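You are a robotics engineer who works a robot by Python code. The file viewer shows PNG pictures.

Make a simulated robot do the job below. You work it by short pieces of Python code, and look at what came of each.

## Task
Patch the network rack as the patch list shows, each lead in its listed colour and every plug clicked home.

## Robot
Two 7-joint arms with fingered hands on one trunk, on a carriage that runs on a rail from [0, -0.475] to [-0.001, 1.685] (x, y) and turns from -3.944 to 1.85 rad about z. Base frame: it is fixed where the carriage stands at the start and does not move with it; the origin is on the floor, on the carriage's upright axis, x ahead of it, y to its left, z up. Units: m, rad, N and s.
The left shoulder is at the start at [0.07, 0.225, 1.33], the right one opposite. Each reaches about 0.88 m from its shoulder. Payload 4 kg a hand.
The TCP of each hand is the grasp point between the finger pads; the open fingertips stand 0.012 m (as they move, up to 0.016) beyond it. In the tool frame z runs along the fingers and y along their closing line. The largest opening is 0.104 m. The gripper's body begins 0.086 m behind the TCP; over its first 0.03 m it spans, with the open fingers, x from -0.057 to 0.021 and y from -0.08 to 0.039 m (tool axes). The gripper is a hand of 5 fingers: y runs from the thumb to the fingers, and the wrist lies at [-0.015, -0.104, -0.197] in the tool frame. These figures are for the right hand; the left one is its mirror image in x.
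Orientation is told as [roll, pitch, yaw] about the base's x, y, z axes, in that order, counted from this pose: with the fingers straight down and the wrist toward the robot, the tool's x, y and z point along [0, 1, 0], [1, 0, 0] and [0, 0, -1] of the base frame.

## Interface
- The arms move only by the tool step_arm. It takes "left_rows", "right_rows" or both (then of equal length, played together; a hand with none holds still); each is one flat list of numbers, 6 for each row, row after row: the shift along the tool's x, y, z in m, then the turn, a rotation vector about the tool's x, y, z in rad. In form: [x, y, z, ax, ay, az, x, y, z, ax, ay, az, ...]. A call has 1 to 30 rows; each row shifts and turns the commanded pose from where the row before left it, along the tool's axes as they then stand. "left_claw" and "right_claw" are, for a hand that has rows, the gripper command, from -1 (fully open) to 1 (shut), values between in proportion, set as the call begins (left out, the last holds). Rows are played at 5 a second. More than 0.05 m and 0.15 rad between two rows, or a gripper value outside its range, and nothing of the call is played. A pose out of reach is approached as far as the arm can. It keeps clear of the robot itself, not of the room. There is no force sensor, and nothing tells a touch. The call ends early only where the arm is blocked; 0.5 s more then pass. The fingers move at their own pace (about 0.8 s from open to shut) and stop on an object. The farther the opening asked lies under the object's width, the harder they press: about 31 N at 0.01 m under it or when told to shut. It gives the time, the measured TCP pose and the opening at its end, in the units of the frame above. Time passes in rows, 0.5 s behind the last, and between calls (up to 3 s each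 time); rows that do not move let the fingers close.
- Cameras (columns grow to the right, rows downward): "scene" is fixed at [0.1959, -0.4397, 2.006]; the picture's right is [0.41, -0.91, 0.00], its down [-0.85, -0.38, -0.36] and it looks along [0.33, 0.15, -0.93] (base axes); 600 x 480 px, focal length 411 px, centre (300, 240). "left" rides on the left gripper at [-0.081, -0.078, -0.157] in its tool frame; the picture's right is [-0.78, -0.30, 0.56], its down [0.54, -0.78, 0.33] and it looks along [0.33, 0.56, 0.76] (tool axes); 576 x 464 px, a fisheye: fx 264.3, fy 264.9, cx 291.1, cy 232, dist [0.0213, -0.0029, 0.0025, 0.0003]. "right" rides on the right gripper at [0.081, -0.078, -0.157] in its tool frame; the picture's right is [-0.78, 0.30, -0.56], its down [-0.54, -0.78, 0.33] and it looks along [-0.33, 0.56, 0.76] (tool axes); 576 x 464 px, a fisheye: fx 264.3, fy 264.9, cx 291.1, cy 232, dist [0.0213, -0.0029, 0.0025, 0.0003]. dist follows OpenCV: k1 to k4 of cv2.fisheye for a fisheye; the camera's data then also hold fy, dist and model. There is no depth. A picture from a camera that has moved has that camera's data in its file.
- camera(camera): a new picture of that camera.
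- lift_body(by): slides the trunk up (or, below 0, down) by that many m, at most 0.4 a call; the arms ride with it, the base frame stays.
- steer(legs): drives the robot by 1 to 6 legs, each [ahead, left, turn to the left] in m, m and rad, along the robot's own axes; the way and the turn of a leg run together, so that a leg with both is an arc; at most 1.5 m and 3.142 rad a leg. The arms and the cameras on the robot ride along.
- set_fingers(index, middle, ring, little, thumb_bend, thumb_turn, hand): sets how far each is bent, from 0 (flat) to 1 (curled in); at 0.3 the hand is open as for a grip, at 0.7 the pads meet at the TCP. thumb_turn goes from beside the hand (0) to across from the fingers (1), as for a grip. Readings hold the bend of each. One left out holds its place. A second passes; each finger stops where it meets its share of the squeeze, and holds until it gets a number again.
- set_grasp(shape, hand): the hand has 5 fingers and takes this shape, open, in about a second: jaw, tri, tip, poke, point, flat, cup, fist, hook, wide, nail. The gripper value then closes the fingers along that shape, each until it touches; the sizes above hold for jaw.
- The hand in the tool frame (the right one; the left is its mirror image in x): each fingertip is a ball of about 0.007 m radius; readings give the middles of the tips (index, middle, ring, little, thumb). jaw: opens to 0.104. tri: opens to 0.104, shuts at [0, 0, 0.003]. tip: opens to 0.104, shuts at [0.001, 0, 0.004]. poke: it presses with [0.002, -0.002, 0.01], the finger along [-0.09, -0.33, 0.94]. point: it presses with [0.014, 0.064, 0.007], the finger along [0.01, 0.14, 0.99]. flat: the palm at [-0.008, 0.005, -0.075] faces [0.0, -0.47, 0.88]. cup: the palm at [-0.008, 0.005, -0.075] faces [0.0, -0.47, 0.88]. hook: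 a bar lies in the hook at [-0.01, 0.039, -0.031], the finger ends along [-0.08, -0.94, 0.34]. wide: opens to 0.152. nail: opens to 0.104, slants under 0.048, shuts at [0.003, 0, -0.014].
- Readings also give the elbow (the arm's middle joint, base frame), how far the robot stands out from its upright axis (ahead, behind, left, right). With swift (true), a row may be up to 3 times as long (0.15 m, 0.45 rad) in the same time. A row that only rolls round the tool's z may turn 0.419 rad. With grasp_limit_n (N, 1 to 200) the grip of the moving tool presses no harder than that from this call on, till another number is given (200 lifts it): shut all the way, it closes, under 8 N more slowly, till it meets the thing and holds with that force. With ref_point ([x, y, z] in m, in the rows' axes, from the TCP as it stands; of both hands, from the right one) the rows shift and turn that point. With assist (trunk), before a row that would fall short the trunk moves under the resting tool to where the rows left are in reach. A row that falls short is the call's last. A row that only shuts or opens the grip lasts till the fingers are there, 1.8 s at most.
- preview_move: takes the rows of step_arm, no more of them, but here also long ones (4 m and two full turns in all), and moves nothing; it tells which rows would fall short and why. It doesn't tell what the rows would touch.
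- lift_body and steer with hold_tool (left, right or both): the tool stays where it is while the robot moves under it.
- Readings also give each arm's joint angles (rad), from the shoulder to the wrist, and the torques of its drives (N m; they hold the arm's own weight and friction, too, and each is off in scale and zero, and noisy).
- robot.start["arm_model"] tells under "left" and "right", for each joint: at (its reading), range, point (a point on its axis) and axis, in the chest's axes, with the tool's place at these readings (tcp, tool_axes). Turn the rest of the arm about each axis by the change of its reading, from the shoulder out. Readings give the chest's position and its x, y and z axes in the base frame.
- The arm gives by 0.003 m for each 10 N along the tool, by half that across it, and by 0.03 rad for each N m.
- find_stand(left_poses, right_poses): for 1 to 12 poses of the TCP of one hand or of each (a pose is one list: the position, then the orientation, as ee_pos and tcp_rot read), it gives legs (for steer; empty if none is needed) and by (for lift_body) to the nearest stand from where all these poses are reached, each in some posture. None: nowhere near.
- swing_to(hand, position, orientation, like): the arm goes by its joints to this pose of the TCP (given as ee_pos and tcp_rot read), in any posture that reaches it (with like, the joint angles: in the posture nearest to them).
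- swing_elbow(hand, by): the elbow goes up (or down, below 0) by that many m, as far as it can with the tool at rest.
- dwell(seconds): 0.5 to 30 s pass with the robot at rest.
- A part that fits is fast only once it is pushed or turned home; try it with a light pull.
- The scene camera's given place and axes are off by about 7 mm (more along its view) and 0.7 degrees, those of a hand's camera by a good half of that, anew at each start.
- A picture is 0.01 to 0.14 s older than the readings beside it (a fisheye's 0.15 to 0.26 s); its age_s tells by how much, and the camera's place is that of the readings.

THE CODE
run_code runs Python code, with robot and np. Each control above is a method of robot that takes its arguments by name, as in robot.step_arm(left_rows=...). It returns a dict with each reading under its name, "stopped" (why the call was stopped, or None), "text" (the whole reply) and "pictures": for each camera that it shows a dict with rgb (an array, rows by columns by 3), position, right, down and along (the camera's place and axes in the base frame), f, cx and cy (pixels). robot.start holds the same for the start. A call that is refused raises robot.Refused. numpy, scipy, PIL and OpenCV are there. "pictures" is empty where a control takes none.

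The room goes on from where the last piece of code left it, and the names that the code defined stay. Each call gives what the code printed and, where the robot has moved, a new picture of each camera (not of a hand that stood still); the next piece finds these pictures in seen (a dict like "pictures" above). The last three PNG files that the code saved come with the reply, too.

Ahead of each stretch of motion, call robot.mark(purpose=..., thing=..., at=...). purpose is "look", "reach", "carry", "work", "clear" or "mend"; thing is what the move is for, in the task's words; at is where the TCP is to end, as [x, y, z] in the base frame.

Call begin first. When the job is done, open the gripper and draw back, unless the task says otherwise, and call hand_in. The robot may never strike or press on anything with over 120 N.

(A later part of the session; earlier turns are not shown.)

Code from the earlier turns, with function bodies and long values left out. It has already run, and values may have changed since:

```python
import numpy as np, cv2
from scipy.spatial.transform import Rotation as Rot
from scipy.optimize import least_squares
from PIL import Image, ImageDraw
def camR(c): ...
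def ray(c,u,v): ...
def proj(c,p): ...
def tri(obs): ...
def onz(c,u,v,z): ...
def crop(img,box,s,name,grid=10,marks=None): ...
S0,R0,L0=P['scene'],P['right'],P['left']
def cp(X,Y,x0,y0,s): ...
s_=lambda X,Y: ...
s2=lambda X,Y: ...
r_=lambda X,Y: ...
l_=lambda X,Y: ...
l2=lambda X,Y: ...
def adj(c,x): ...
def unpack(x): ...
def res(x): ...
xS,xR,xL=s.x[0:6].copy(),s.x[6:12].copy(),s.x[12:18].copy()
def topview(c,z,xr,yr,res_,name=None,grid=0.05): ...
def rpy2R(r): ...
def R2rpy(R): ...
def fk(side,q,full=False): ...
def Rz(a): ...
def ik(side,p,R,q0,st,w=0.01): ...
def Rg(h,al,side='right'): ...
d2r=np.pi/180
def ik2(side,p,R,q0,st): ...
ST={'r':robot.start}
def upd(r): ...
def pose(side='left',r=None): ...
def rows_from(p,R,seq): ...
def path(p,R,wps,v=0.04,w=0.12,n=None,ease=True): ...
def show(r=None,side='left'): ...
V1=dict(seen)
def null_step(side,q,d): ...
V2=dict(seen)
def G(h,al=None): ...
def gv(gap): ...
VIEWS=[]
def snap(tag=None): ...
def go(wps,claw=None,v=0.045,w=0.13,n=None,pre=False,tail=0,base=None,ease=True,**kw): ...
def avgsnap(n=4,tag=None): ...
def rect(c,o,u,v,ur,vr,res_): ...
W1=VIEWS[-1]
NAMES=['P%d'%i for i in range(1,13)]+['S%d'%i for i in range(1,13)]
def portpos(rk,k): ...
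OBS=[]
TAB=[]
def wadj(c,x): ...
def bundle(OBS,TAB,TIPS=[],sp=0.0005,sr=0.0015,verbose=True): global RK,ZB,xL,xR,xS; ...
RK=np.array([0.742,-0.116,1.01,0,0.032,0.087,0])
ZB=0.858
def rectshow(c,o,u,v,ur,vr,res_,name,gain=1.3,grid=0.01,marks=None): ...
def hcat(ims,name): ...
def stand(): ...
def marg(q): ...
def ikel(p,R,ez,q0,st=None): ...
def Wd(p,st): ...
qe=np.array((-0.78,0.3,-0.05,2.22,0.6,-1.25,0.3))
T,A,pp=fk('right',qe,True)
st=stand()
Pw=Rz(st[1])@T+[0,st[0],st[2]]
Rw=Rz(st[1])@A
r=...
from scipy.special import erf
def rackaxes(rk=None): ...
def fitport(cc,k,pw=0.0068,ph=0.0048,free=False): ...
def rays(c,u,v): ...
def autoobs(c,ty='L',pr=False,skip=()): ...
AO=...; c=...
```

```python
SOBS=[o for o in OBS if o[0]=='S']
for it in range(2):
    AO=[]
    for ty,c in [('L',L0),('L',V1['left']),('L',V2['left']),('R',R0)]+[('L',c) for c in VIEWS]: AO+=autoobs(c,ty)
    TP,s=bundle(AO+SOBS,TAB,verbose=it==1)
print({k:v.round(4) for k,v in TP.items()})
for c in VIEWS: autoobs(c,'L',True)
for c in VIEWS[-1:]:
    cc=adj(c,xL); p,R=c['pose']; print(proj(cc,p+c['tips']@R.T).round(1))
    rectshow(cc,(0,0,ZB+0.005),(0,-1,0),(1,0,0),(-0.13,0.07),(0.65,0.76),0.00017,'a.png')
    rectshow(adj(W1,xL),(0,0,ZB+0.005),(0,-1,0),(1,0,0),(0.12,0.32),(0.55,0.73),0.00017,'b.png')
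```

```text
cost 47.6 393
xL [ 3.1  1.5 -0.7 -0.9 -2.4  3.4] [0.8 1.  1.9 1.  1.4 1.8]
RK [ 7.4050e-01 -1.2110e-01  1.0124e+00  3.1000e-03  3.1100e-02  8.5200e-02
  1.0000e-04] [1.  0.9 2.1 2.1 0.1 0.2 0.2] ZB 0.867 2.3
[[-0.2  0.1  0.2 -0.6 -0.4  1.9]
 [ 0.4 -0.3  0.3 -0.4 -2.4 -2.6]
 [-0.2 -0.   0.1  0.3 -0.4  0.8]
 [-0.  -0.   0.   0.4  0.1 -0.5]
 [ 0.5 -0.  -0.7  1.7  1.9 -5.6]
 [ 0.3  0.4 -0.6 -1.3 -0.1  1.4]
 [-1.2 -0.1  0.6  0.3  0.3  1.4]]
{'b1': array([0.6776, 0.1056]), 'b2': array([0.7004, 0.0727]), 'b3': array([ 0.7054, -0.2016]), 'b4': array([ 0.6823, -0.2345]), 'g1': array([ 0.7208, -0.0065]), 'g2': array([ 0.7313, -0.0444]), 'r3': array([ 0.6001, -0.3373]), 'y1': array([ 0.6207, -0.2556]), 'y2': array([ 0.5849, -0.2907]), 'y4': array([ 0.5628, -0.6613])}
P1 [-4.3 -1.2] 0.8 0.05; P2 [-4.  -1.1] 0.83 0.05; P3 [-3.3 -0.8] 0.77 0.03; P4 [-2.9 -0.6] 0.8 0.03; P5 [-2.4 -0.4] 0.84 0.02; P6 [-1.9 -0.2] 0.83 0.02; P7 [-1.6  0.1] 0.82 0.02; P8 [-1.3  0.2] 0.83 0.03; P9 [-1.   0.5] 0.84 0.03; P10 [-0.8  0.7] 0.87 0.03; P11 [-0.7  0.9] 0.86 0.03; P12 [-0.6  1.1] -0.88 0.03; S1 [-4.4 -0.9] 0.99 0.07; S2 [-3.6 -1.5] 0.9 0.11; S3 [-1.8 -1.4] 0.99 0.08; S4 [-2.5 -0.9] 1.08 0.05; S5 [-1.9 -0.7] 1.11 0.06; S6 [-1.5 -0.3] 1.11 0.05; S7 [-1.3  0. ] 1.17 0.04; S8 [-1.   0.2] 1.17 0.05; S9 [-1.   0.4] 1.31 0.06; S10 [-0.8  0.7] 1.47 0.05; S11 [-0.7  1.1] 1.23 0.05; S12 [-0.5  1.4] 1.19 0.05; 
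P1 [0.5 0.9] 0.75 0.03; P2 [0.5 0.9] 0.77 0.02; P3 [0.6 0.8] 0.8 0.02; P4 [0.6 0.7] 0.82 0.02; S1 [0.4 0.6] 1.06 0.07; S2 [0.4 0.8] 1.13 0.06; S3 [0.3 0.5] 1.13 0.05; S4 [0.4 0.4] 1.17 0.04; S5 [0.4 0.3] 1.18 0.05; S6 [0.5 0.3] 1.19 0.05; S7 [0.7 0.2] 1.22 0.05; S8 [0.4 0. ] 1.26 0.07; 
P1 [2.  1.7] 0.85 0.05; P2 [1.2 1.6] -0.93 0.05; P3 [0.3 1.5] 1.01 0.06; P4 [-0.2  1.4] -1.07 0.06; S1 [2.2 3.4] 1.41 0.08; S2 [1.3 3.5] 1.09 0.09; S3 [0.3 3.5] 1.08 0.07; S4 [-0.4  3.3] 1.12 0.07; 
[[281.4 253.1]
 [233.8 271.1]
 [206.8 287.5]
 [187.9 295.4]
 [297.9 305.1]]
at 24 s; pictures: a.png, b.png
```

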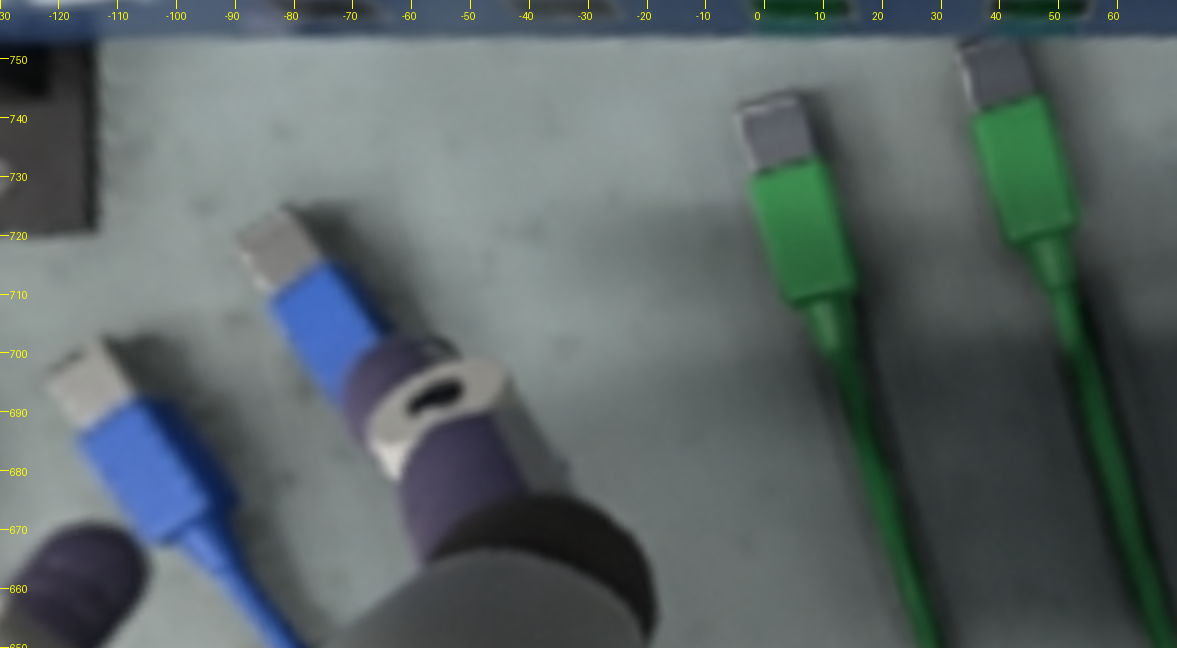

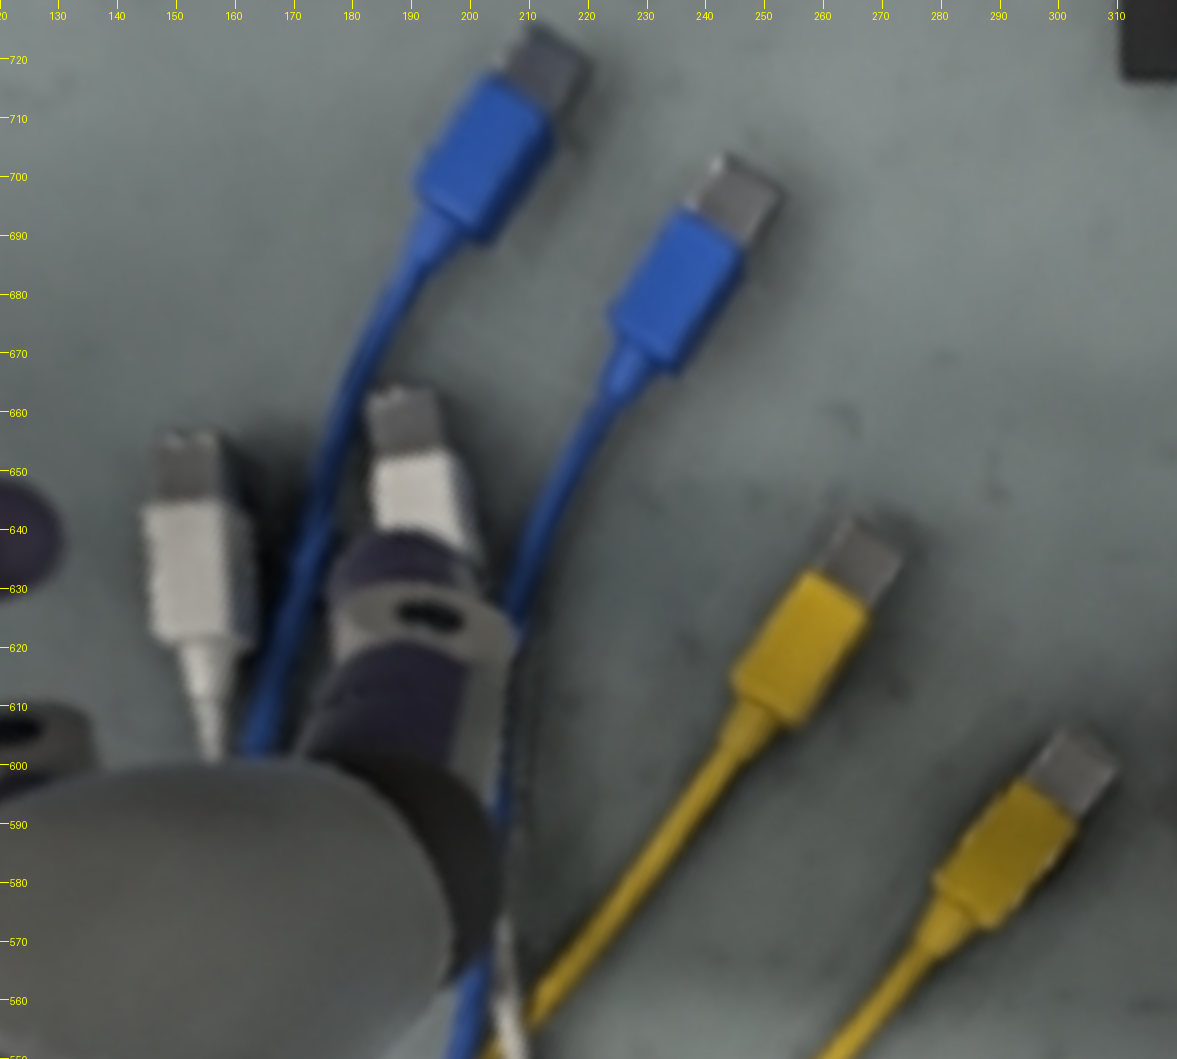

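```python
from scipy.special import ndtr
from scipy.spatial import ConvexHull
DIM=dict(L=0.023,W=0.012,H=0.011,nl=0.0115,nw=0.0113,nh=0.008)
def cover(poly,X,Y,sg):
    poly=np.asarray(poly); e=np.roll(poly,-1,0)-poly
    area=np.sum(poly[:,0]*np.roll(poly[:,1],-1)-np.roll(poly[:,0],-1)*poly[:,1]); s=1 if area>0 else -1
    L=np.maximum(np.linalg.norm(e,axis=1),1e-9)
    d=s*(e[:,0,None]*(Y[None]-poly[:,1,None])-e[:,1,None]*(X[None]-poly[:,0,None]))/L[:,None]
    F=ndtr(d/sg)
    if len(poly)==4: return np.clip(F[0]+F[2]-1,0,1)*np.clip(F[1]+F[3]-1,0,1)
    return F.prod(0)
def boxfaces(x0,x1,w,h):
    w/=2;h/=2
    return [((0,0,1),[(x0,-w,h),(x1,-w,h),(x1,w,h),(x0,w,h)]),((0,-1,0),[(x0,-w,-h),(x1,-w,-h),(x1,-w,h),(x0,-w,h)]),((0,1,0),[(x0,w,-h),(x1,w,-h),(x1,w,h),(x0,w,h)]),
            ((1,0,0),[(x1,-w,-h),(x1,w,-h),(x1,w,h),(x1,-w,h)]),((-1,0,0),[(x0,-w,-h),(x0,w,-h),(x0,w,h),(x0,-w,h)]),((0,0,-1),[(x0,-w,-h),(x1,-w,-h),(x1,w,-h),(x0,w,-h)])]
# plug frame: origin at the middle of the boot's front face, x toward the nose, z up
def plugbasis(cc,p,R,X,Y,D=None,sg=0.9,table=True):
    D=D or DIM; o=R.T@(np.array(cc['position'])-p)
    def faces(fs):
        return [cover(proj(cc,p+np.array(v)@R.T),X,Y,sg) for n,v in fs if np.dot(n,o-np.mean(v,0))>1e-4]
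    boot=faces(boxfaces(-D['L'],0,D['W'],D['H'])); nose=faces(boxfaces(0,D['nl'],D['nw'],D['nh']))
    sd=np.cross([1,0,0],o-[-D['L'],0,0]); sd/=np.linalg.norm(sd); a=np.array([-D['L'],0,0]); b=np.array([-D['L']-0.016,0,0])
    rel=cover(proj(cc,p+np.array([a+sd*.0035,b+sd*.002,b-sd*.002,a-sd*.0035])@R.T),X,Y,sg)
    B=np.clip(sum(boot),0,1); N=np.clip(sum(nose),0,1)
    if o[0]<0: nose=[f*np.clip((1-B)/np.maximum(N,1e-6),0,1) for f in nose]
    else: boot=[f*np.clip((1-N)/np.maximum(B,1e-6),0,1) for f in boot]
    if o[0]<-D['L']: boot=[f*(1-rel) for f in boot]
    else: rel=rel*(1-B)
    fg=boot+nose+[rel]; bg=np.clip(1-sum(fg),0,1)
    Xc=(X-X.mean())/20; Yc=(Y-Y.mean())/20
    cols=fg+[bg,bg*Xc,bg*Yc]
    if table:
        for dy,s2_ in((0,2.0),(-0.003,3.0),(0.003,3.0)):
            cols.append(bg*cover(proj(cc,p+np.array([(-D['L'],-.006+dy,-D['H']/2),(D['nl'],-.006+dy,-D['H']/2),(D['nl'],.006+dy,-D['H']/2),(-D['L'],.006+dy,-D['H']/2)])@R.T),X,Y,s2_))
    return np.array(cols).T
def plugpix(cc,p,R,mask=None,pad=3.5,x0=None):
    D=DIM; x0=-D['L']-0.003 if x0 is None else x0
    c=np.array([(x,y,z) for x in(x0,D['nl']) for y in(-D['W']/2,D['W']/2) for z in(-D['H']/2,D['H']/2)])
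    uv=proj(cc,p+c@R.T); m=np.zeros((464,576),np.uint8)
    cv2.fillConvexPoly(m,np.round(uv[ConvexHull(uv).vertices]).astype(np.int32),1)
    k=int(2*round(pad)+1); m=cv2.dilate(m,cv2.getStructuringElement(cv2.MORPH_ELLIPSE,(k,k)))>0
    if mask is not None: m&=~mask
    Y,X=np.nonzero(m); return X,Y
CM=np.array([[.33,.33,.33],[.7,-.7,0],[.4,.4,-.8]])*np.array([[1.2],[1],[1]])
def plugres(cc,p,R,X,Y,D=None,table=True,ret=False):
    A=plugbasis(cc,p,R,X.astype(float),Y.astype(float),D,table=table); I=np.asarray(cc['rgb'],float)[Y,X]
    mu=I.mean(0); co=np.linalg.solve(A.T@A+0.02*np.eye(A.shape[1]),A.T@(I-mu)); M=A@co+mu
    if ret: return M
    return ((M-I)@CM.T).ravel()/6
def wire(cc,p,R,D=None):
    D=D or DIM; out=[]; o=R.T@(np.array(cc['position'])-p)
    for n,v in boxfaces(-D['L'],0,D['W'],D['H'])+boxfaces(0,D['nl'],D['nw'],D['nh']):
        if np.dot(n,o-np.mean(v,0))>0: out.append(proj(cc,p+np.array(v)@R.T))
    return out
def overlay(cc,ctr,half,s,polys=(),gain=1.3,marks=(),col=(255,0,255)):
    x0=int(round(ctr[0]))-half[0]; y0=int(round(ctr[1]))-half[1]
    I=Image.fromarray(np.clip(np.asarray(cc['rgb'],float)*gain,0,255).astype(np.uint8)).crop((x0,y0,x0+2*half[0],y0+2*half[1])).resize((2*half[0]*s,2*half[1]*s),Image.BICUBIC); d=ImageDraw.Draw(I)
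    for P_ in polys:
        q=[((a-x0+.5)*s,(b-y0+.5)*s) for a,b in P_]; d.line(q+q[:1],fill=col,width=1)
    for a,b in marks:
        X=(a-x0+.5)*s;Y=(b-y0+.5)*s; d.line([(X-5,Y),(X+5,Y)],fill=(0,255,255)); d.line([(X,Y-5),(X,Y+5)],fill=(0,255,255))
    d.text((2,2),'%d,%d'%(x0,y0),fill=(255,255,0))
    return I
def grid(ims,ncol,name):
    w=max(i.width for i in ims);h=max(i.height for i in ims); I=Image.new('RGB',(w*ncol,h*int(np.ceil(len(ims)/ncol))))
    for k,i in enumerate(ims): I.paste(i,(w*(k%ncol),h*(k//ncol)))
    I.save(name)
W2,H1=VIEWS[1],VIEWS[2]
items=[(H1,'b1',32),(H1,'g1',14),(W1,'b3',-30),(W1,'b4',-30),(W1,'y1',-36),(W1,'g1',14),(W2,'g1',14),(W2,'b2',32),(W2,'b1',32)]
def p0of(k,h): return np.r_[TP[k]+0.0115*np.array([np.cos(h*d2r),np.sin(h*d2r)]),ZB]
ccs=[adj(c,xL) for c,k,h in items]
z=np.r_[[DIM[a] for a in DIM],np.concatenate([np.r_[p0of(k,h)[:2],h*d2r] for c,k,h in items])]
for it in range(2):
    pix=[plugpix(cc,np.r_[z[6+3*i:8+3*i],ZB],Rz(z[8+3*i])) for i,cc in enumerate(ccs)]
    def f(z):
        D=dict(zip(DIM,z[:6]))
        return np.concatenate([plugres(cc,np.r_[z[6+3*i:8+3*i],ZB],Rz(z[8+3*i]),*pix[i],D) for i,cc in enumerate(ccs)])
    s=least_squares(f,z,x_scale=np.r_[[1e-3]*6,[1e-3,1e-3,.05]*len(items)],loss='soft_l1',diff_step=None,max_nfev=25); z=s.x
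D=dict(zip(DIM,z[:6])); print({a:round(b*1000,2) for a,b in D.items()},np.sqrt(np.mean(s.fun**2)))
ims=[]
for i,cc in enumerate(ccs):
    p=np.r_[z[6+3*i:8+3*i],ZB]; R=Rz(z[8+3*i]); print(items[i][1],p.round(4),round(z[8+3*i]/d2r,1))
    ims.append(overlay(cc,proj(cc,p-R[:,0]*0.006),(25,18),8,wire(cc,p,R,D)))
grid(ims,3,'a.png')
```

```text
{'L': np.float64(23.03), 'W': np.float64(12.43), 'H': np.float64(10.47), 'nl': np.float64(12.3), 'nw': np.float64(10.91), 'nh': np.float64(6.66)} 1.009164931049262
b1 [0.6893 0.112  0.867 ] 33.0
g1 [ 0.7324 -0.0038  0.867 ] 12.6
b3 [ 0.7141 -0.208   0.867 ] -35.4
b4 [ 0.6915 -0.2413  0.867 ] -34.6
y1 [ 0.6298 -0.2622  0.867 ] -34.6
g1 [ 0.7281 -0.0046  0.867 ] 19.4
g1 [ 0.7287 -0.0045  0.867 ] 16.1
b2 [0.7093 0.0796 0.867 ] 34.5
b1 [0.6858 0.1118 0.867 ] 34.1
at 24 s; pictures: a.png
```

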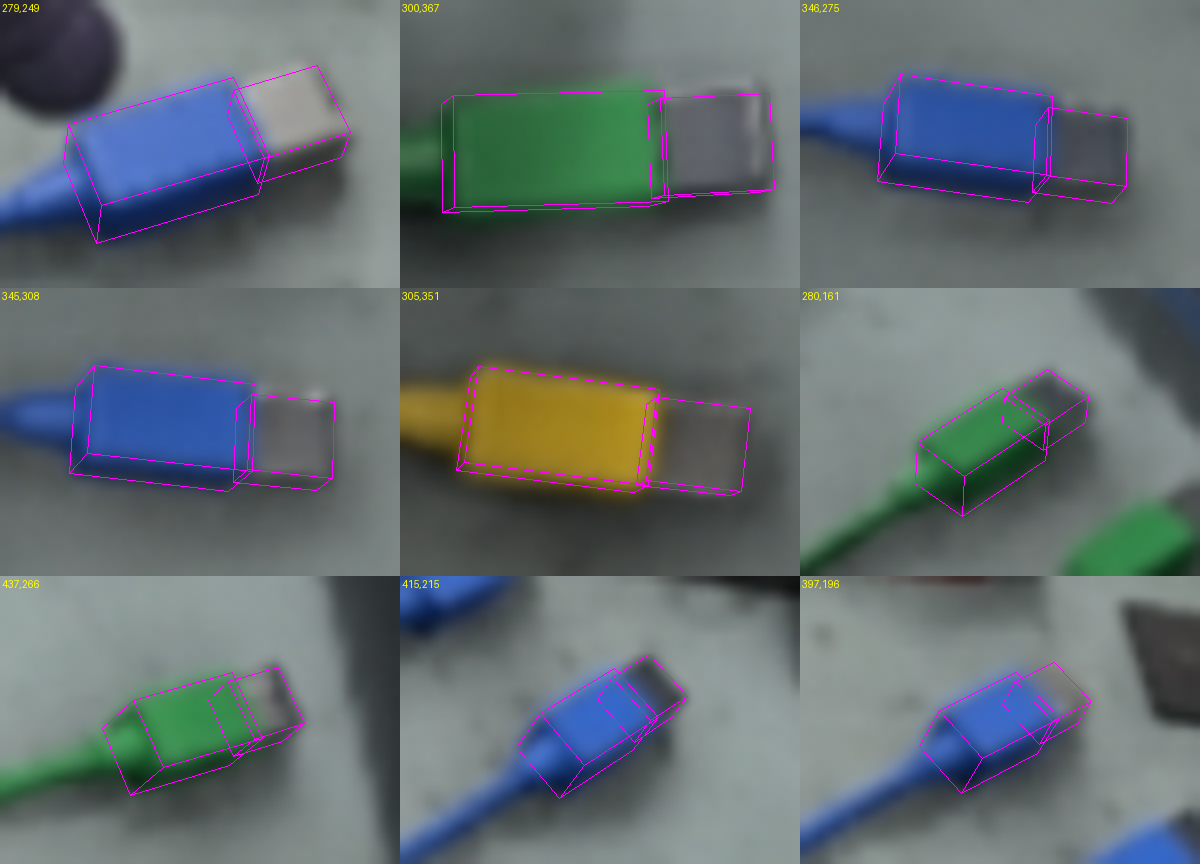

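```python
DIM.update(L=0.023,W=0.0123,H=0.0102,nl=0.012,nw=0.0113,nh=0.0078)
def fitflat(cc,xy,h,z=None,mask=None,it=2,x0=None):
    z=ZB if z is None else z; v=np.r_[xy[:2],h*d2r]
    for i in range(it):
        X,Y=plugpix(cc,np.r_[v[:2],z],Rz(v[2]),mask,x0=x0)
        s=least_squares(lambda v:plugres(cc,np.r_[v[:2],z],Rz(v[2]),X,Y),v,x_scale=[1e-3,1e-3,.05],loss='soft_l1',max_nfev=25); v=s.x
    return np.r_[v[:2],z],v[2]/d2r,np.sqrt(np.mean(s.fun**2))
def rough(cc,uv,h,z=None):
    z=ZB if z is None else z
    return onz(cc,*uv,z+0.002)[:2]+0.0115*np.array([np.cos(h*d2r),np.sin(h*d2r)])
HD={'b1':33,'b2':34,'g1':13,'g2':13,'b3':-35,'b4':-35,'y1':-35,'w1':3,'r1':2,'r2':2}
lst=[(H1,'b1',(300,267)),(H1,'g1',(319,385)),(H1,'g2',(322,429)),(H1,'r2',(307,231)),(H1,'r1',(311,207)),
(W1,'b3',(367,292)),(W1,'b4',(365,324)),(W1,'y1',(325,368)),(W1,'g1',(303,180)),(W1,'g2',(321,193.5)),(W1,'b1',(252,148)),(W1,'b2',(271,154.5)),(W1,'w1',(292,281)),
(W2,'g1',(459,285)),(W2,'g2',(471,313)),(W2,'b1',(420,215)),(W2,'b2',(438,234)),(W2,'r1',(405,174)),(W2,'r2',(412,190)),(W2,'w1',(408,404))]
FT=[];ims=[]
for c,k,uv in lst:
    cc=adj(c,xL); p,h,e=fitflat(cc,rough(cc,uv,HD[k]),HD[k]); R=Rz(h*d2r)
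    t=proj(cc,p+R@[-DIM['L']/2,0,DIM['H']/2-0.002]); FT.append(('L',c,k+'t',t[0],t[1],0.3)); print(c['tag'],k,p.round(4),round(h,1),round(e,2))
    ims.append(overlay(cc,t+[3,0],(24,16),5,wire(cc,p,R)))
grid(ims,5,'a.png')
def bundle2(OBS,TAB,sp=0.0004,sr=0.0012,verbose=True):
    global xS,xR,xL,RK,ZTOP
    views=[]
    for o in OBS+TAB:
        if not any(o[1] is v for v in views): views.append(o[1])
    vi={id(v):i for i,v in enumerate(views)}
    tk=sorted({o[2] for o in TAB}); ti={k:i for i,k in enumerate(tk)}
    t0=[onz(adj(o[1],xL),o[3],o[4],ZTOP)[:2] for k in tk for o in [[o for o in TAB if o[2]==k][-1]]]
    x0=np.r_[xL,RK,ZTOP,np.ravel(t0),np.zeros(6*len(views))]; nv=14+2*len(tk)
    pri=np.array([[0.0015,0.0015,0.0008,0.0015,0.0015,0.005] if v.get('old',True) else [sp]*3+[sr]*3 for v in views])
    groups={}
    for o in OBS+TAB: groups.setdefault(id(o[1]),[]).append(o)
    def f(x):
        r=[]
        for g in groups.values():
            c=g[0][1]; cc=wadj(adj(c,x[:6]),x[nv+6*vi[id(c)]:nv+6*vi[id(c)]+6])
            Pw=np.array([portpos(x[6:13],o[2]) if o[2] in NAMES else np.r_[x[14+2*ti[o[2]]:16+2*ti[o[2]]],x[13]] for o in g])
            r.append(((proj(cc,Pw)-[o[3:5] for o in g])/np.array([o[5] for o in g])[:,None]).ravel())
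        r.append(np.r_[x[0:3]/0.003,x[3:6]/0.005,x[12]/0.001]); r.append((x[nv:].reshape(-1,6)/pri).ravel())
        return np.concatenate(r)
    s=least_squares(f,x0,loss='soft_l1',f_scale=2.,x_scale=0.001); x=s.x
    xL,RK,ZTOP=x[:6].copy(),x[6:13].copy(),x[13]; sd=np.sqrt(np.diag(np.linalg.pinv(s.jac.T@s.jac)))
    if verbose:
        print('cost',round(s.cost,1),len(s.fun)); print('xL',(xL*1000).round(1),(sd[:6]*1000).round(1)); print('RK',(RK*1000).round(2),(sd[6:13]*1000).round(1),'ZTOP',round(ZTOP,4),round(sd[13]*1000,1))
        for v,a in zip(views,x[nv:].reshape(-1,6)): print('  ',v.get('tag'),(a*1000).round(1))
    return {k:x[14+2*i:16+2*i] for k,i in ti.items()}
W2['old']=False; H1['old']=False; ZTOP=ZB+0.003
AO=[o for o in AO if o[0]=='L']
TT=bundle2(AO,FT); print({k:v.round(4) for k,v in TT.items()})
```

```text
hov1 b1 [0.6893 0.112  0.867 ] 32.9 1.66
hov1 g1 [ 0.7324 -0.0038  0.867 ] 12.6 0.83
hov1 g2 [ 0.7429 -0.0409  0.867 ] 16.4 1.02
hov1 r2 [0.6891 0.1565 0.867 ] 2.0 1.11
hov1 r1 [0.687 0.196 0.867] 1.7 1.04
way1 b3 [ 0.7142 -0.2082  0.867 ] -35.7 0.65
way1 b4 [ 0.6915 -0.2413  0.867 ] -34.7 0.61
way1 y1 [ 0.6299 -0.2622  0.867 ] -34.5 0.65
way1 g1 [ 0.7281 -0.0048  0.867 ] 18.5 0.86
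way1 g2 [ 0.7395 -0.0425  0.867 ] 19.3 1.14
way1 b1 [0.6839 0.1098 0.867 ] 36.6 1.28
way1 b2 [0.7078 0.0781 0.867 ] 34.6 1.08
way1 w1 [ 0.6441 -0.152   0.867 ] 0.8 0.83
way2 g1 [ 0.7287 -0.0045  0.867 ] 16.2 1.1
way2 g2 [ 0.7401 -0.043   0.867 ] 15.6 1.28
way2 b1 [0.6858 0.1118 0.867 ] 34.2 1.17
way2 b2 [0.7093 0.0795 0.867 ] 34.3 1.12
way2 r1 [0.6843 0.1971 0.867 ] 2.4 1.03
way2 r2 [0.6866 0.1569 0.867 ] 1.7 1.25
way2 w1 [ 0.6435 -0.1509  0.867 ] 2.7 1.05
cost 27.1 269
xL [ 3.2  0.6 -1.3 -1.  -1.2  2.6] [1.1 1.5 2.6 1.  1.6 2.3]
RK [ 7.40860e+02 -1.20990e+02  1.01298e+03  1.55000e+00  3.11300e+01
  8.52700e+01 -4.00000e-02] [1.2 1.5 2.8 2.6 0.1 0.2 0.2] ZTOP 0.8669 2.9
   None [-0.9 -0.   0.5 -0.6 -0.2  2.7]
   None [ 1.8 -0.1  0.7  0.1 -1.3 -5.6]
   None [-0.7 -0.6  0.1 -0.  -0.2  0.2]
   way1 [ 0.4 -0.2 -0.9  1.3  1.8 -7.1]
   way2 [ 0.6  0.3 -0.6 -1.2 -0.3  0.5]
   hov1 [-0.6 -0.2  0.4  0.5  0.2  0.1]
{'b1t': array([0.6785, 0.1086]), 'b2t': array([0.7021, 0.076 ]), 'b3t': array([ 0.7065, -0.201 ]), 'b4t': array([ 0.6833, -0.2345]), 'g1t': array([ 0.7207, -0.0056]), 'g2t': array([ 0.7318, -0.0442]), 'r1t': array([0.6743, 0.2004]), 'r2t': array([0.6766, 0.1601]), 'w1t': array([ 0.6339, -0.1508]), 'y1t': array([ 0.6209, -0.2552])}
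at 24 s; pictures: a.png
```

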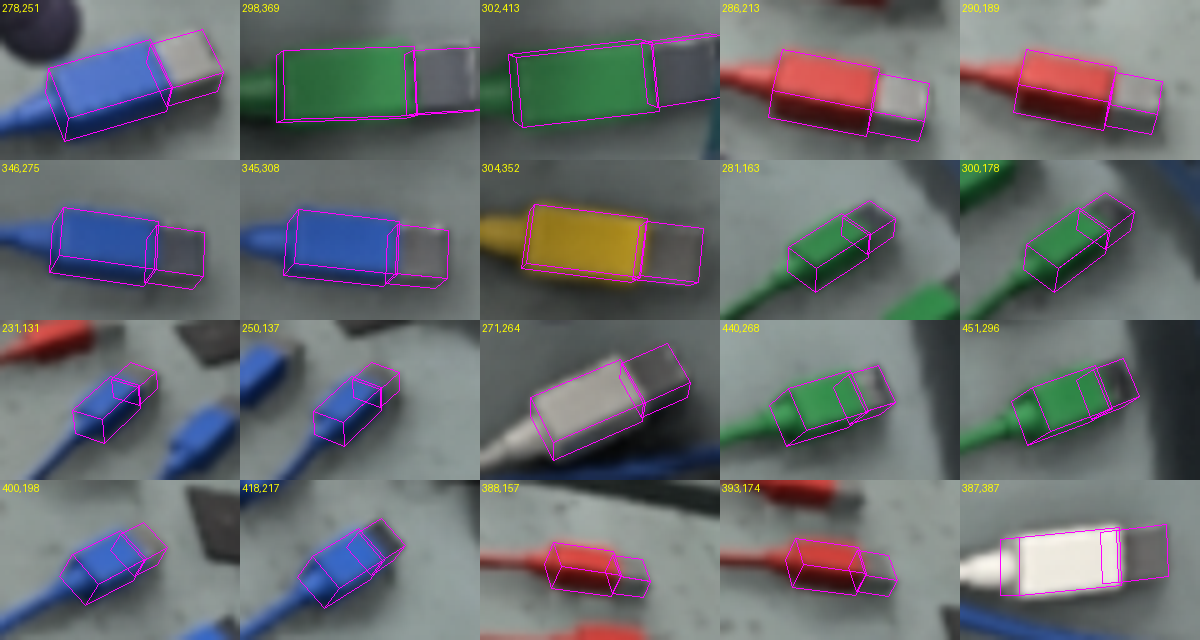

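```python
ZB=ZTOP+0.002-DIM['H']/2; ZT=ZB-DIM['H']/2; print(ZB,ZT)
GP=np.array([0,0,0.0035]); GB=0.014
def grasp_pose(p,h,dz=0.0):
    R=G(h); g=np.r_[np.array(p[:2])-GB*np.array([np.cos(h*d2r),np.sin(h*d2r)]),ZT+0.007+dz]
    return g-R@GP,R
pb=np.r_[TT['b2t']+0.0115*np.array([np.cos(34*d2r),np.sin(34*d2r)]),ZB]
tp,tR=grasp_pose(pb,34,0.014); print(tp)
robot.mark(purpose='reach',thing='blue lead',at=[float(a) for a in grasp_pose(pb,34)[0]])
go([(tp,tR)],v=0.025,claw=gv(0.03))
c=avgsnap(4,'near1'); c['old']=False; VIEWS.append(c); cc=adj(c,xL); p,R=c['pose']
I=overlay(cc,(300,280),(70,55),8,wire(cc,pb,Rz(34*d2r)),marks=proj(cc,p+c['tips']@R.T)); I.save('a.png')
```

```text
0.8638162056192895 0.8587162056192895
[0.69819515 0.07331317 0.88239736]
  rows 4 err mm [ 0.5  3.  -0.3] mrad [-1.  1. -2.] gap 0.0273 q [ 1.69  0.88 -2.2   1.21 -2.15  1.49 -0.09] t 25.4
at 25 s; pictures: scene, left, a.png
```

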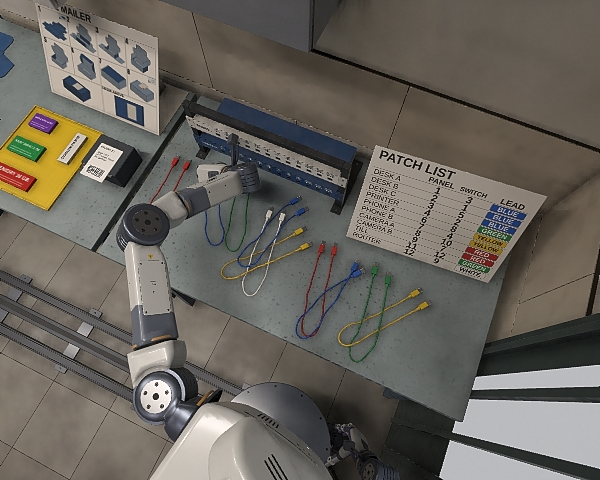

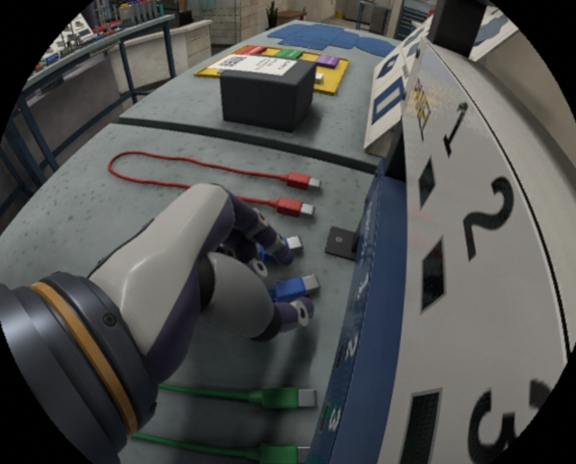

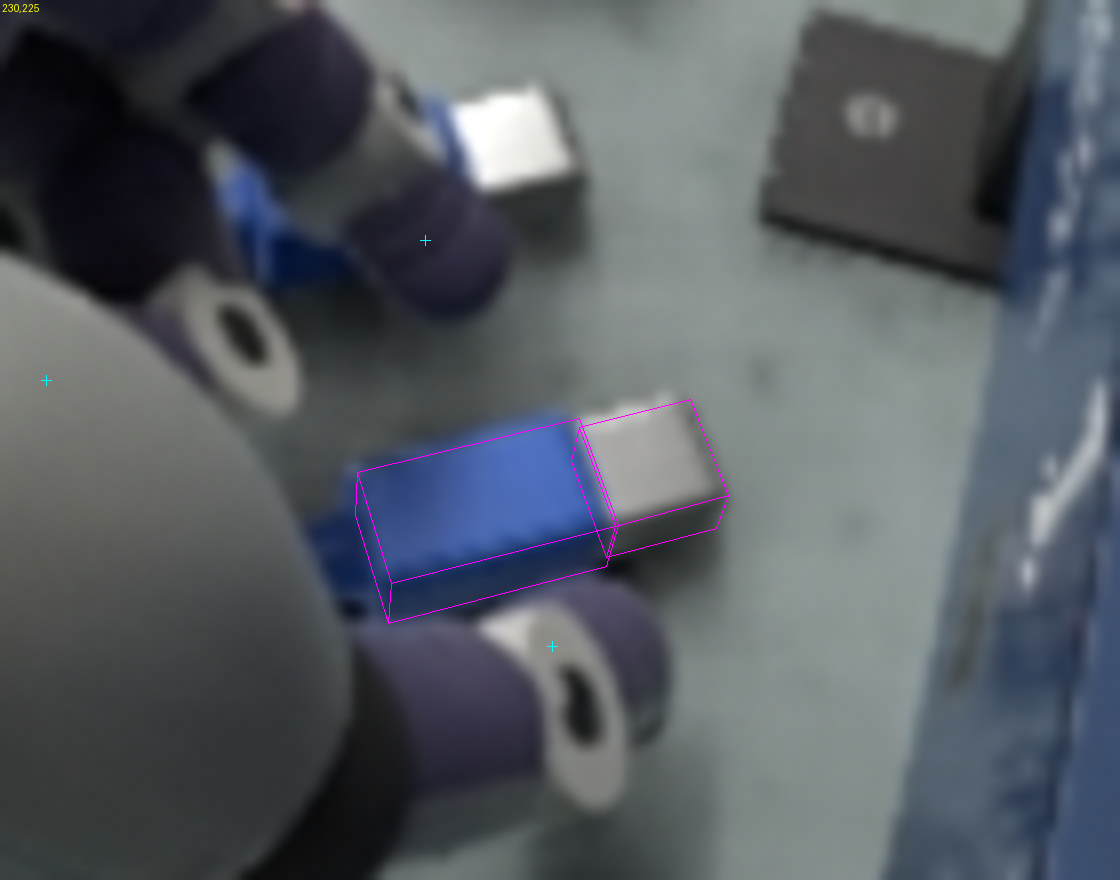

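```python
CR=np.array([[-0.78,-0.30,0.56],[0.54,-0.78,0.33],[0.33,0.56,0.76]])
for c in [L0]+VIEWS:
    p,R=c['pose'] if 'pose' in c else pose('left',robot.start)
    print(c.get('tag'),(R.T@(c['position']-p)).round(4),(camR(c)@R).round(4).ravel())
c2=robot.camera(camera='left'); print(c2.keys()); print(c2['text']); print(c2['pictures']['left']['position'],VIEWS[-1]['position'],seen['left']['position'])
```

```text
None [-0.0817 -0.0778 -0.1579] [-0.7763 -0.2968  0.5561  0.5353 -0.7762  0.3332  0.3328  0.5563  0.7614]
way1 [-0.0826 -0.0788 -0.1583] [-0.7758 -0.2952  0.5577  0.5337 -0.7786  0.3303  0.3367  0.5539  0.7616]
way2 [-0.0815 -0.078  -0.1582] [-0.7759 -0.2966  0.5567  0.5358 -0.7757  0.3334  0.333   0.5569  0.7609]
hov1 [-0.0817 -0.0794 -0.1566] [-0.7761 -0.2954  0.5572  0.5347 -0.7767  0.3331  0.3344  0.5564  0.7607]
near1 [-0.0821 -0.0805 -0.1581] [-0.7754 -0.2951  0.5581  0.5351 -0.7763  0.3332  0.335   0.5571  0.7599]
dict_keys(['stopped', 'text', 'taken', 'pictures'])
taken
[ 0.7116 -0.012   1.056 ] [ 0.7116 -0.012   1.056 ] [ 0.7116 -0.012   1.056 ]
at 25 s; pictures: none, as the robot has not moved
```

```python
print(pose()[0],ST['r']['left_tcp_rot'],ST['r']['left_joint angles'],ST['r']['chest position'],'target',tp.round(4))
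r=upd(robot.dwell(seconds=0.5)); print(pose()[0],r['left_tcp_rot'],r['left_joint angles'],r['chest position'],r['clock'])
c2=robot.camera(camera='left')['pictures']['left']; p,R=pose(); print(c2['position'],(R.T@(c2['position']-p)).round(4),(camR(c2)@R).round(4).ravel())
p,R=pose('right',robot.start); print((R.T@(R0['position']-p)).round(4),(camR(R0)@R).round(4).ravel())
```

```text
[0.6987 0.0763 0.8821] [-0.697, 0.0, 2.162] [1.686, 0.885, -2.199, 1.213, -2.154, 1.491, -0.086] [0.0008, -0.419, 1.1492] target [0.6982 0.0733 0.8824]
[0.6987 0.0761 0.8817] [-0.697, 0.0, 2.162] [1.686, 0.885, -2.199, 1.213, -2.155, 1.489, -0.086] [0.0009, -0.4191, 1.1491] 25.9
[ 0.7116 -0.0122  1.0557] [-0.0822 -0.0805 -0.1581] [-0.7754 -0.296   0.5578  0.5357 -0.776   0.333   0.3345  0.557   0.7602]
[ 0.0805 -0.0771 -0.1563] [-0.775   0.2958 -0.5585 -0.5362 -0.7755  0.3335 -0.3344  0.5578  0.7595]
at 26 s; pictures: scene
```

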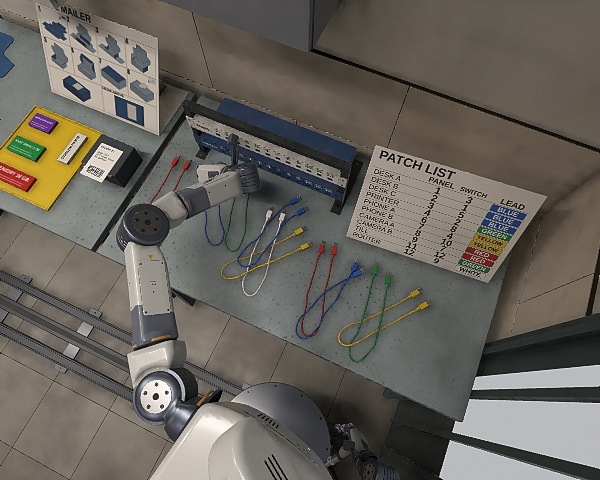

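```python
def fitport(cc,k,pw=0.0067,ph=0.00465,free=False,mask=None):
    u,n,up=rackaxes(); p=portpos(RK,k); uv=proj(cc,p)
    if not(8<uv[0]<568 and 8<uv[1]<456) or np.hypot(uv[0]-291,uv[1]-232)>290: return None
    J=np.array([(proj(cc,p+u*1e-3)-uv)/1e-3,(proj(cc,p+up*1e-3)-uv)/1e-3]).T
    Ji=np.linalg.inv(J); su,sv=np.linalg.norm(Ji,axis=1)
    if max(su,sv)>0.0042: return None
    g=np.asarray(cc['rgb'],float); g=g.mean(2) if k[0]=='P' else g[...,2]-0.5*g[...,0]
    hw=int(min(70,np.abs(J).sum(1).max()*0.018))+2
    yy,xx=np.mgrid[int(uv[1])-hw:int(uv[1])+hw+1,int(uv[0])-hw:int(uv[0])+hw+1]; ok=(yy>=0)&(yy<464)&(xx>=0)&(xx<576); yy,xx=yy[ok],xx[ok]
    if mask is not None: ok=~mask[yy,xx]; yy,xx=yy[ok],xx[ok]
    if len(xx)<30: return None
    o=np.array(cc['position']); D=rays(cc,xx,yy); t=((p-o)@n)/(D@n); Q=o+D*t[:,None]-p; U=Q@u; V=Q@up
    x=np.array([0,0,pw,ph,0.9])
    for it in range(2):
        m=(np.abs(U-x[0])<0.0125)&(V-x[1]<0.009)&(V-x[1]>-0.01)&(t>0)
        if m.sum()<20: return None
        I=g[yy[m],xx[m]]; Um,Vm=U[m],V[m]
        def f(z):
            a,b,w,h,sg=z if free else (z[0],z[1],pw,ph,z[4]); sg=abs(sg)+1e-3
            A=.25*(erf((Um-a+w)/(sg*su*1.414))-erf((Um-a-w)/(sg*su*1.414)))*(erf((Vm-b+h)/(sg*sv*1.414))-erf((Vm-b-h)/(sg*sv*1.414)))
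            M=np.c_[np.ones_like(A),A]; co=np.linalg.lstsq(M,I,rcond=None)[0]; f.co=co
            return np.r_[M@co-I,(sg-0.9)*10]
        if it==0:
            cand=[np.array([a,b,pw,ph,1.5]) for a in(-.002,0,.002) for b in(-.003,0,.003)]; x=min(cand,key=lambda z:np.sum(f(z)[:-1]**2))
        s=least_squares(f,x,x_scale=[1e-3]*4+[1]); x=s.x
    rms=np.sqrt(np.mean(s.fun**2)); co=f.co
    if co[1]>=0 or rms/abs(co[1])>0.15 or np.hypot(x[0],x[1])>0.007: return None
    return proj(cc,p+u*x[0]+up*x[1]),x,rms/abs(co[1])
N1=VIEWS[3]; cc=adj(N1,xL)
def polymask(polys):
    m=np.zeros((464,576),np.uint8)
    for q in polys: cv2.fillPoly(m,[np.round(np.array(q)).astype(np.int32)],1)
    return m>0
MO=polymask([[(150,225),(262,225),(280,232),(296,254),(293,266),(283,268),(270,258),(270,278),(262,280),(275,301),(288,301),(303,296),(316,302),(316,320),(305,330),(260,345),(150,345)]])
ims=[]
for k,uv in [('b2',(290,288)),('g1',(275,398)),('r1',(299,181)),('r2',(289,206))]:
    p,h,e=fitflat(cc,rough(cc,uv,HD[k]),HD[k],mask=MO); R=Rz(h*d2r)
    t=proj(cc,p+R@[-DIM['L']/2,0,DIM['H']/2-0.002]); FT.append(('L',N1,k+'t',t[0],t[1],0.3)); print(k,p.round(4),round(h,1),round(e,2))
    ims.append(overlay(cc,t+[5,0],(32,20),8,wire(cc,p,R)))
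grid(ims,2,'a.png')
AO=[o for o in AO if o[1] is not H1]+autoobs(H1,'L',True)+autoobs(N1,'L',True)
TT=bundle2(AO,FT,sp=0.0008,sr=0.0015); print({k:v.round(4) for k,v in TT.items()})
for k in ('P1','P2','P3'): print(k,fitport(adj(N1,xL),k,free=True))
crop(N1['rgb'],(370,140,500,464),3,'b.png',grid=20)
```

```text
b2 [0.7107 0.0826 0.8638] 35.3 1.18
g1 [ 0.7303 -0.0022  0.8638] 16.6 1.29
r1 [0.6845 0.2012 0.8638] 1.4 1.15
r2 [0.6867 0.1609 0.8638] 2.0 1.22
P1 [0.8 0.8] 0.82 0.03; P2 [0.4 0.7] 0.9 0.04; P3 [-0.   0.7] 0.96 0.04; P4 [-0.4  0.7] 1.05 0.05; S1 [1.  1.3] 1.4 0.08; S2 [0.6 1.6] 1.07 0.08; S3 [-0.   1.6] 1.07 0.06; S4 [-0.4  1.7] 1.1 0.06; 
P1 [-2.  -0.7] 0.99 0.06; P2 [-1.  -0.7] 1.44 0.06; P3 [-0.4 -0.8] -1.91 0.07; S1 [-1.4 -4. ] 1.15 0.12; S2 [-1.1 -4. ] 1.36 0.07; S3 [-0.3 -3.6] 1.13 0.07; 
cost 36.8 295
xL [ 2.7  1.  -1.4 -1.3 -1.9  3.9] [1.1 1.5 2.6 0.9 1.7 2.6]
RK [ 7.40160e+02 -1.21080e+02  1.01333e+03  2.13000e+00  3.10700e+01
  8.52600e+01  7.00000e-02] [1.3 1.5 2.8 2.9 0.1 0.2 0.2] ZTOP 0.8677 2.9
   None [-0.6  0.   0.1 -0.3  0.2  1.8]
   None [ 1.5 -0.3  0.3  0.1 -0.9 -5.5]
   None [-0.7 -0.1  0.1  0.2 -0.1 -0.4]
   way1 [ 0.5  0.1 -0.7  1.4  2.4 -7.3]
   way2 [ 0.7  0.5 -0.8 -1.3 -0.2  0.7]
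   hov1 [-1.1 -0.2  0.9  0.2  0.4  0.3]
   near1 [ 0.1 -0.2  0.   0.9 -1.8  0.2]
{'b1t': array([0.6778, 0.1078]), 'b2t': array([0.7016, 0.0751]), 'b3t': array([ 0.7059, -0.201 ]), 'b4t': array([ 0.6827, -0.2345]), 'g1t': array([ 0.7198, -0.006 ]), 'g2t': array([ 0.731 , -0.0446]), 'r1t': array([0.6735, 0.1995]), 'r2t': array([0.6757, 0.1592]), 'w1t': array([ 0.6334, -0.1509]), 'y1t': array([ 0.6205, -0.2551])}
P1 (array([425.69716185, 181.72390395]), array([-7.62321354e-04, -3.73534131e-04,  6.72045531e-03,  4.80427021e-03,
        9.29955947e-01]), np.float64(0.04211387908829256))
P2 (array([431.92803424, 274.92021353]), array([-3.67592366e-04, -3.91603905e-04,  6.79856253e-03,  4.76984430e-03,
        1.33369349e+00]), np.float64(0.04913516062127011))
P3 None
at 26 s; pictures: a.png, b.png
```

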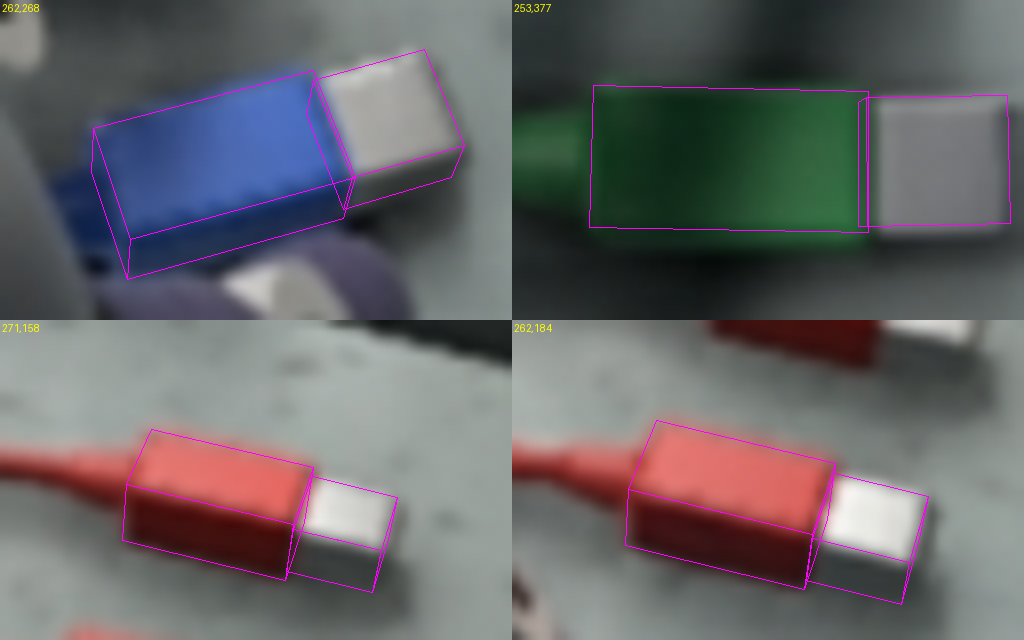

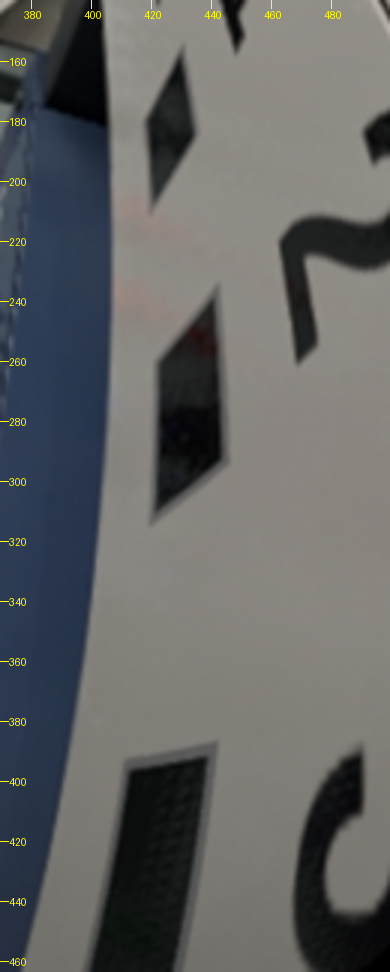

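```python
TC=np.array([-0.0812,-0.078,-0.1572]); CRt=np.array([[-0.7755,-0.2962,0.5575],[0.5357,-0.7760,0.3332],[0.3339,0.5570,0.7604]]); U_,_,Vt=np.linalg.svd(CRt); CRt=U_@Vt
def campose_to_tool(c):
    R=camR(c).T@CRt; U_,_,Vt=np.linalg.svd(R); R=U_@Vt
    return np.array(c['position'])-R@TC,R
def locate(c,skip=(),mask=None,pr=True,extra=(),sp=0.0008,sr=0.0015):
    "refine the camera's place from the ports; gives corrected camera and tool pose"
    x=np.zeros(6); obs=[]
    for it in range(2):
        cc=wadj(adj(c,xL),x); obs=[]
        for k in NAMES:
            if k in skip: continue
            z=fitport(cc,k,mask=mask)
            if z is not None: obs.append((k,portpos(RK,k),z[0],(0.2 if k[0]=='P' else 0.3)*max(1,z[2]/0.05)))
        obs+=list(extra)
        if not obs: break
        Pw=np.array([o[1] for o in obs]); UV=np.array([o[2] for o in obs]); SG=np.array([o[3] for o in obs])[:,None]
        c0=adj(c,xL)
        s=least_squares(lambda x:np.r_[((proj(wadj(c0,x),Pw)-UV)/SG).ravel(),x[:3]/sp,x[3:]/sr],x,x_scale=1e-3,loss='soft_l1',f_scale=1.5); x=s.x
    cc=wadj(adj(c,xL),x); p,R=campose_to_tool(c); dR=Rot.from_rotvec(x[3:]).as_matrix()
    p=np.array(c['position'])+x[:3]+dR@(p-np.array(c['position'])); R=dR@R
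    if pr: print('  locate',[o[0] for o in obs],(x*1000).round(1),'rms',round(np.sqrt(np.mean(s.fun[:-6]**2)),2) if obs else None,'tcp',p.round(4))
    cc['tool']=(p,R); cc['obs']=obs
    return cc
ZB=ZTOP+0.002-DIM['H']/2; ZT=ZB-DIM['H']/2
cc=locate(N1); pb,h,e=fitflat(cc,pb,34.5,mask=MO); print(pb,h,e,ZT)
tp,tR=grasp_pose(pb,34.5,0.0005); print(tp,(tp-cc['tool'][0])*1000)
go([(tp,tR)],v=0.008,base=cc['tool'],tail=1)
print(ST['r']['left_fingertips'],ST['r']['left_bend'],ST['r']['left_joint torques'])
c=avgsnap(4,'down1'); c['old']=False; VIEWS.append(c); cc=locate(c); p,R=cc['tool']
print(fitflat(cc,pb,34.5,mask=MO))
I=overlay(cc,(290,280),(70,55),8,wire(cc,pb,Rz(34.5*d2r)),marks=proj(cc,p+c['tips']@R.T),gain=1.6); I.save('a.png')
```

```text
locate ['P1', 'P2', 'P3', 'S1', 'S2', 'S3'] [ 0.3 -0.  -0.1 -0.3 -0.4  0.3] rms 0.63 tcp [0.7004 0.0741 0.8832]
[0.71097374 0.08158044 0.86463827] 35.39010428542127 1.1739664068720912 0.8595382660471335
[0.69758189 0.07237648 0.86971942] [ -2.78049785  -1.71658928 -13.45928338]
  rows 4 err mm [-0.3 -0.8  2.9] mrad [  6. -11.  -2.] gap 0.028 q [ 1.66  0.88 -2.2   1.22 -2.16  1.48 -0.04] t 26.8
[[-0.0003, 0.022, 0.0041], [0.0085, -0.0026, -0.0465], [0.0258, -0.0073, -0.0547], [0.036, -0.0096, -0.0622], [-0.0008, -0.0233, 0.0032]] [0.58, 0.93, 0.95, 0.96, 0.59, 1.0] [13.55, -0.72, 3.34, -0.31, 0.35, 0.19, -0.29]
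  locate ['P1', 'P2', 'S1', 'S2', 'S3'] [ 0.5  0.2  0.9  0.1 -0.7  0.3] rms 1.17 tcp [0.6978 0.0714 0.8728]
(array([0.71082464, 0.08180552, 0.86463827]), np.float64(34.115720598474105), np.float64(1.2816407333286455))
at 27 s; pictures: scene, left, a.png
```

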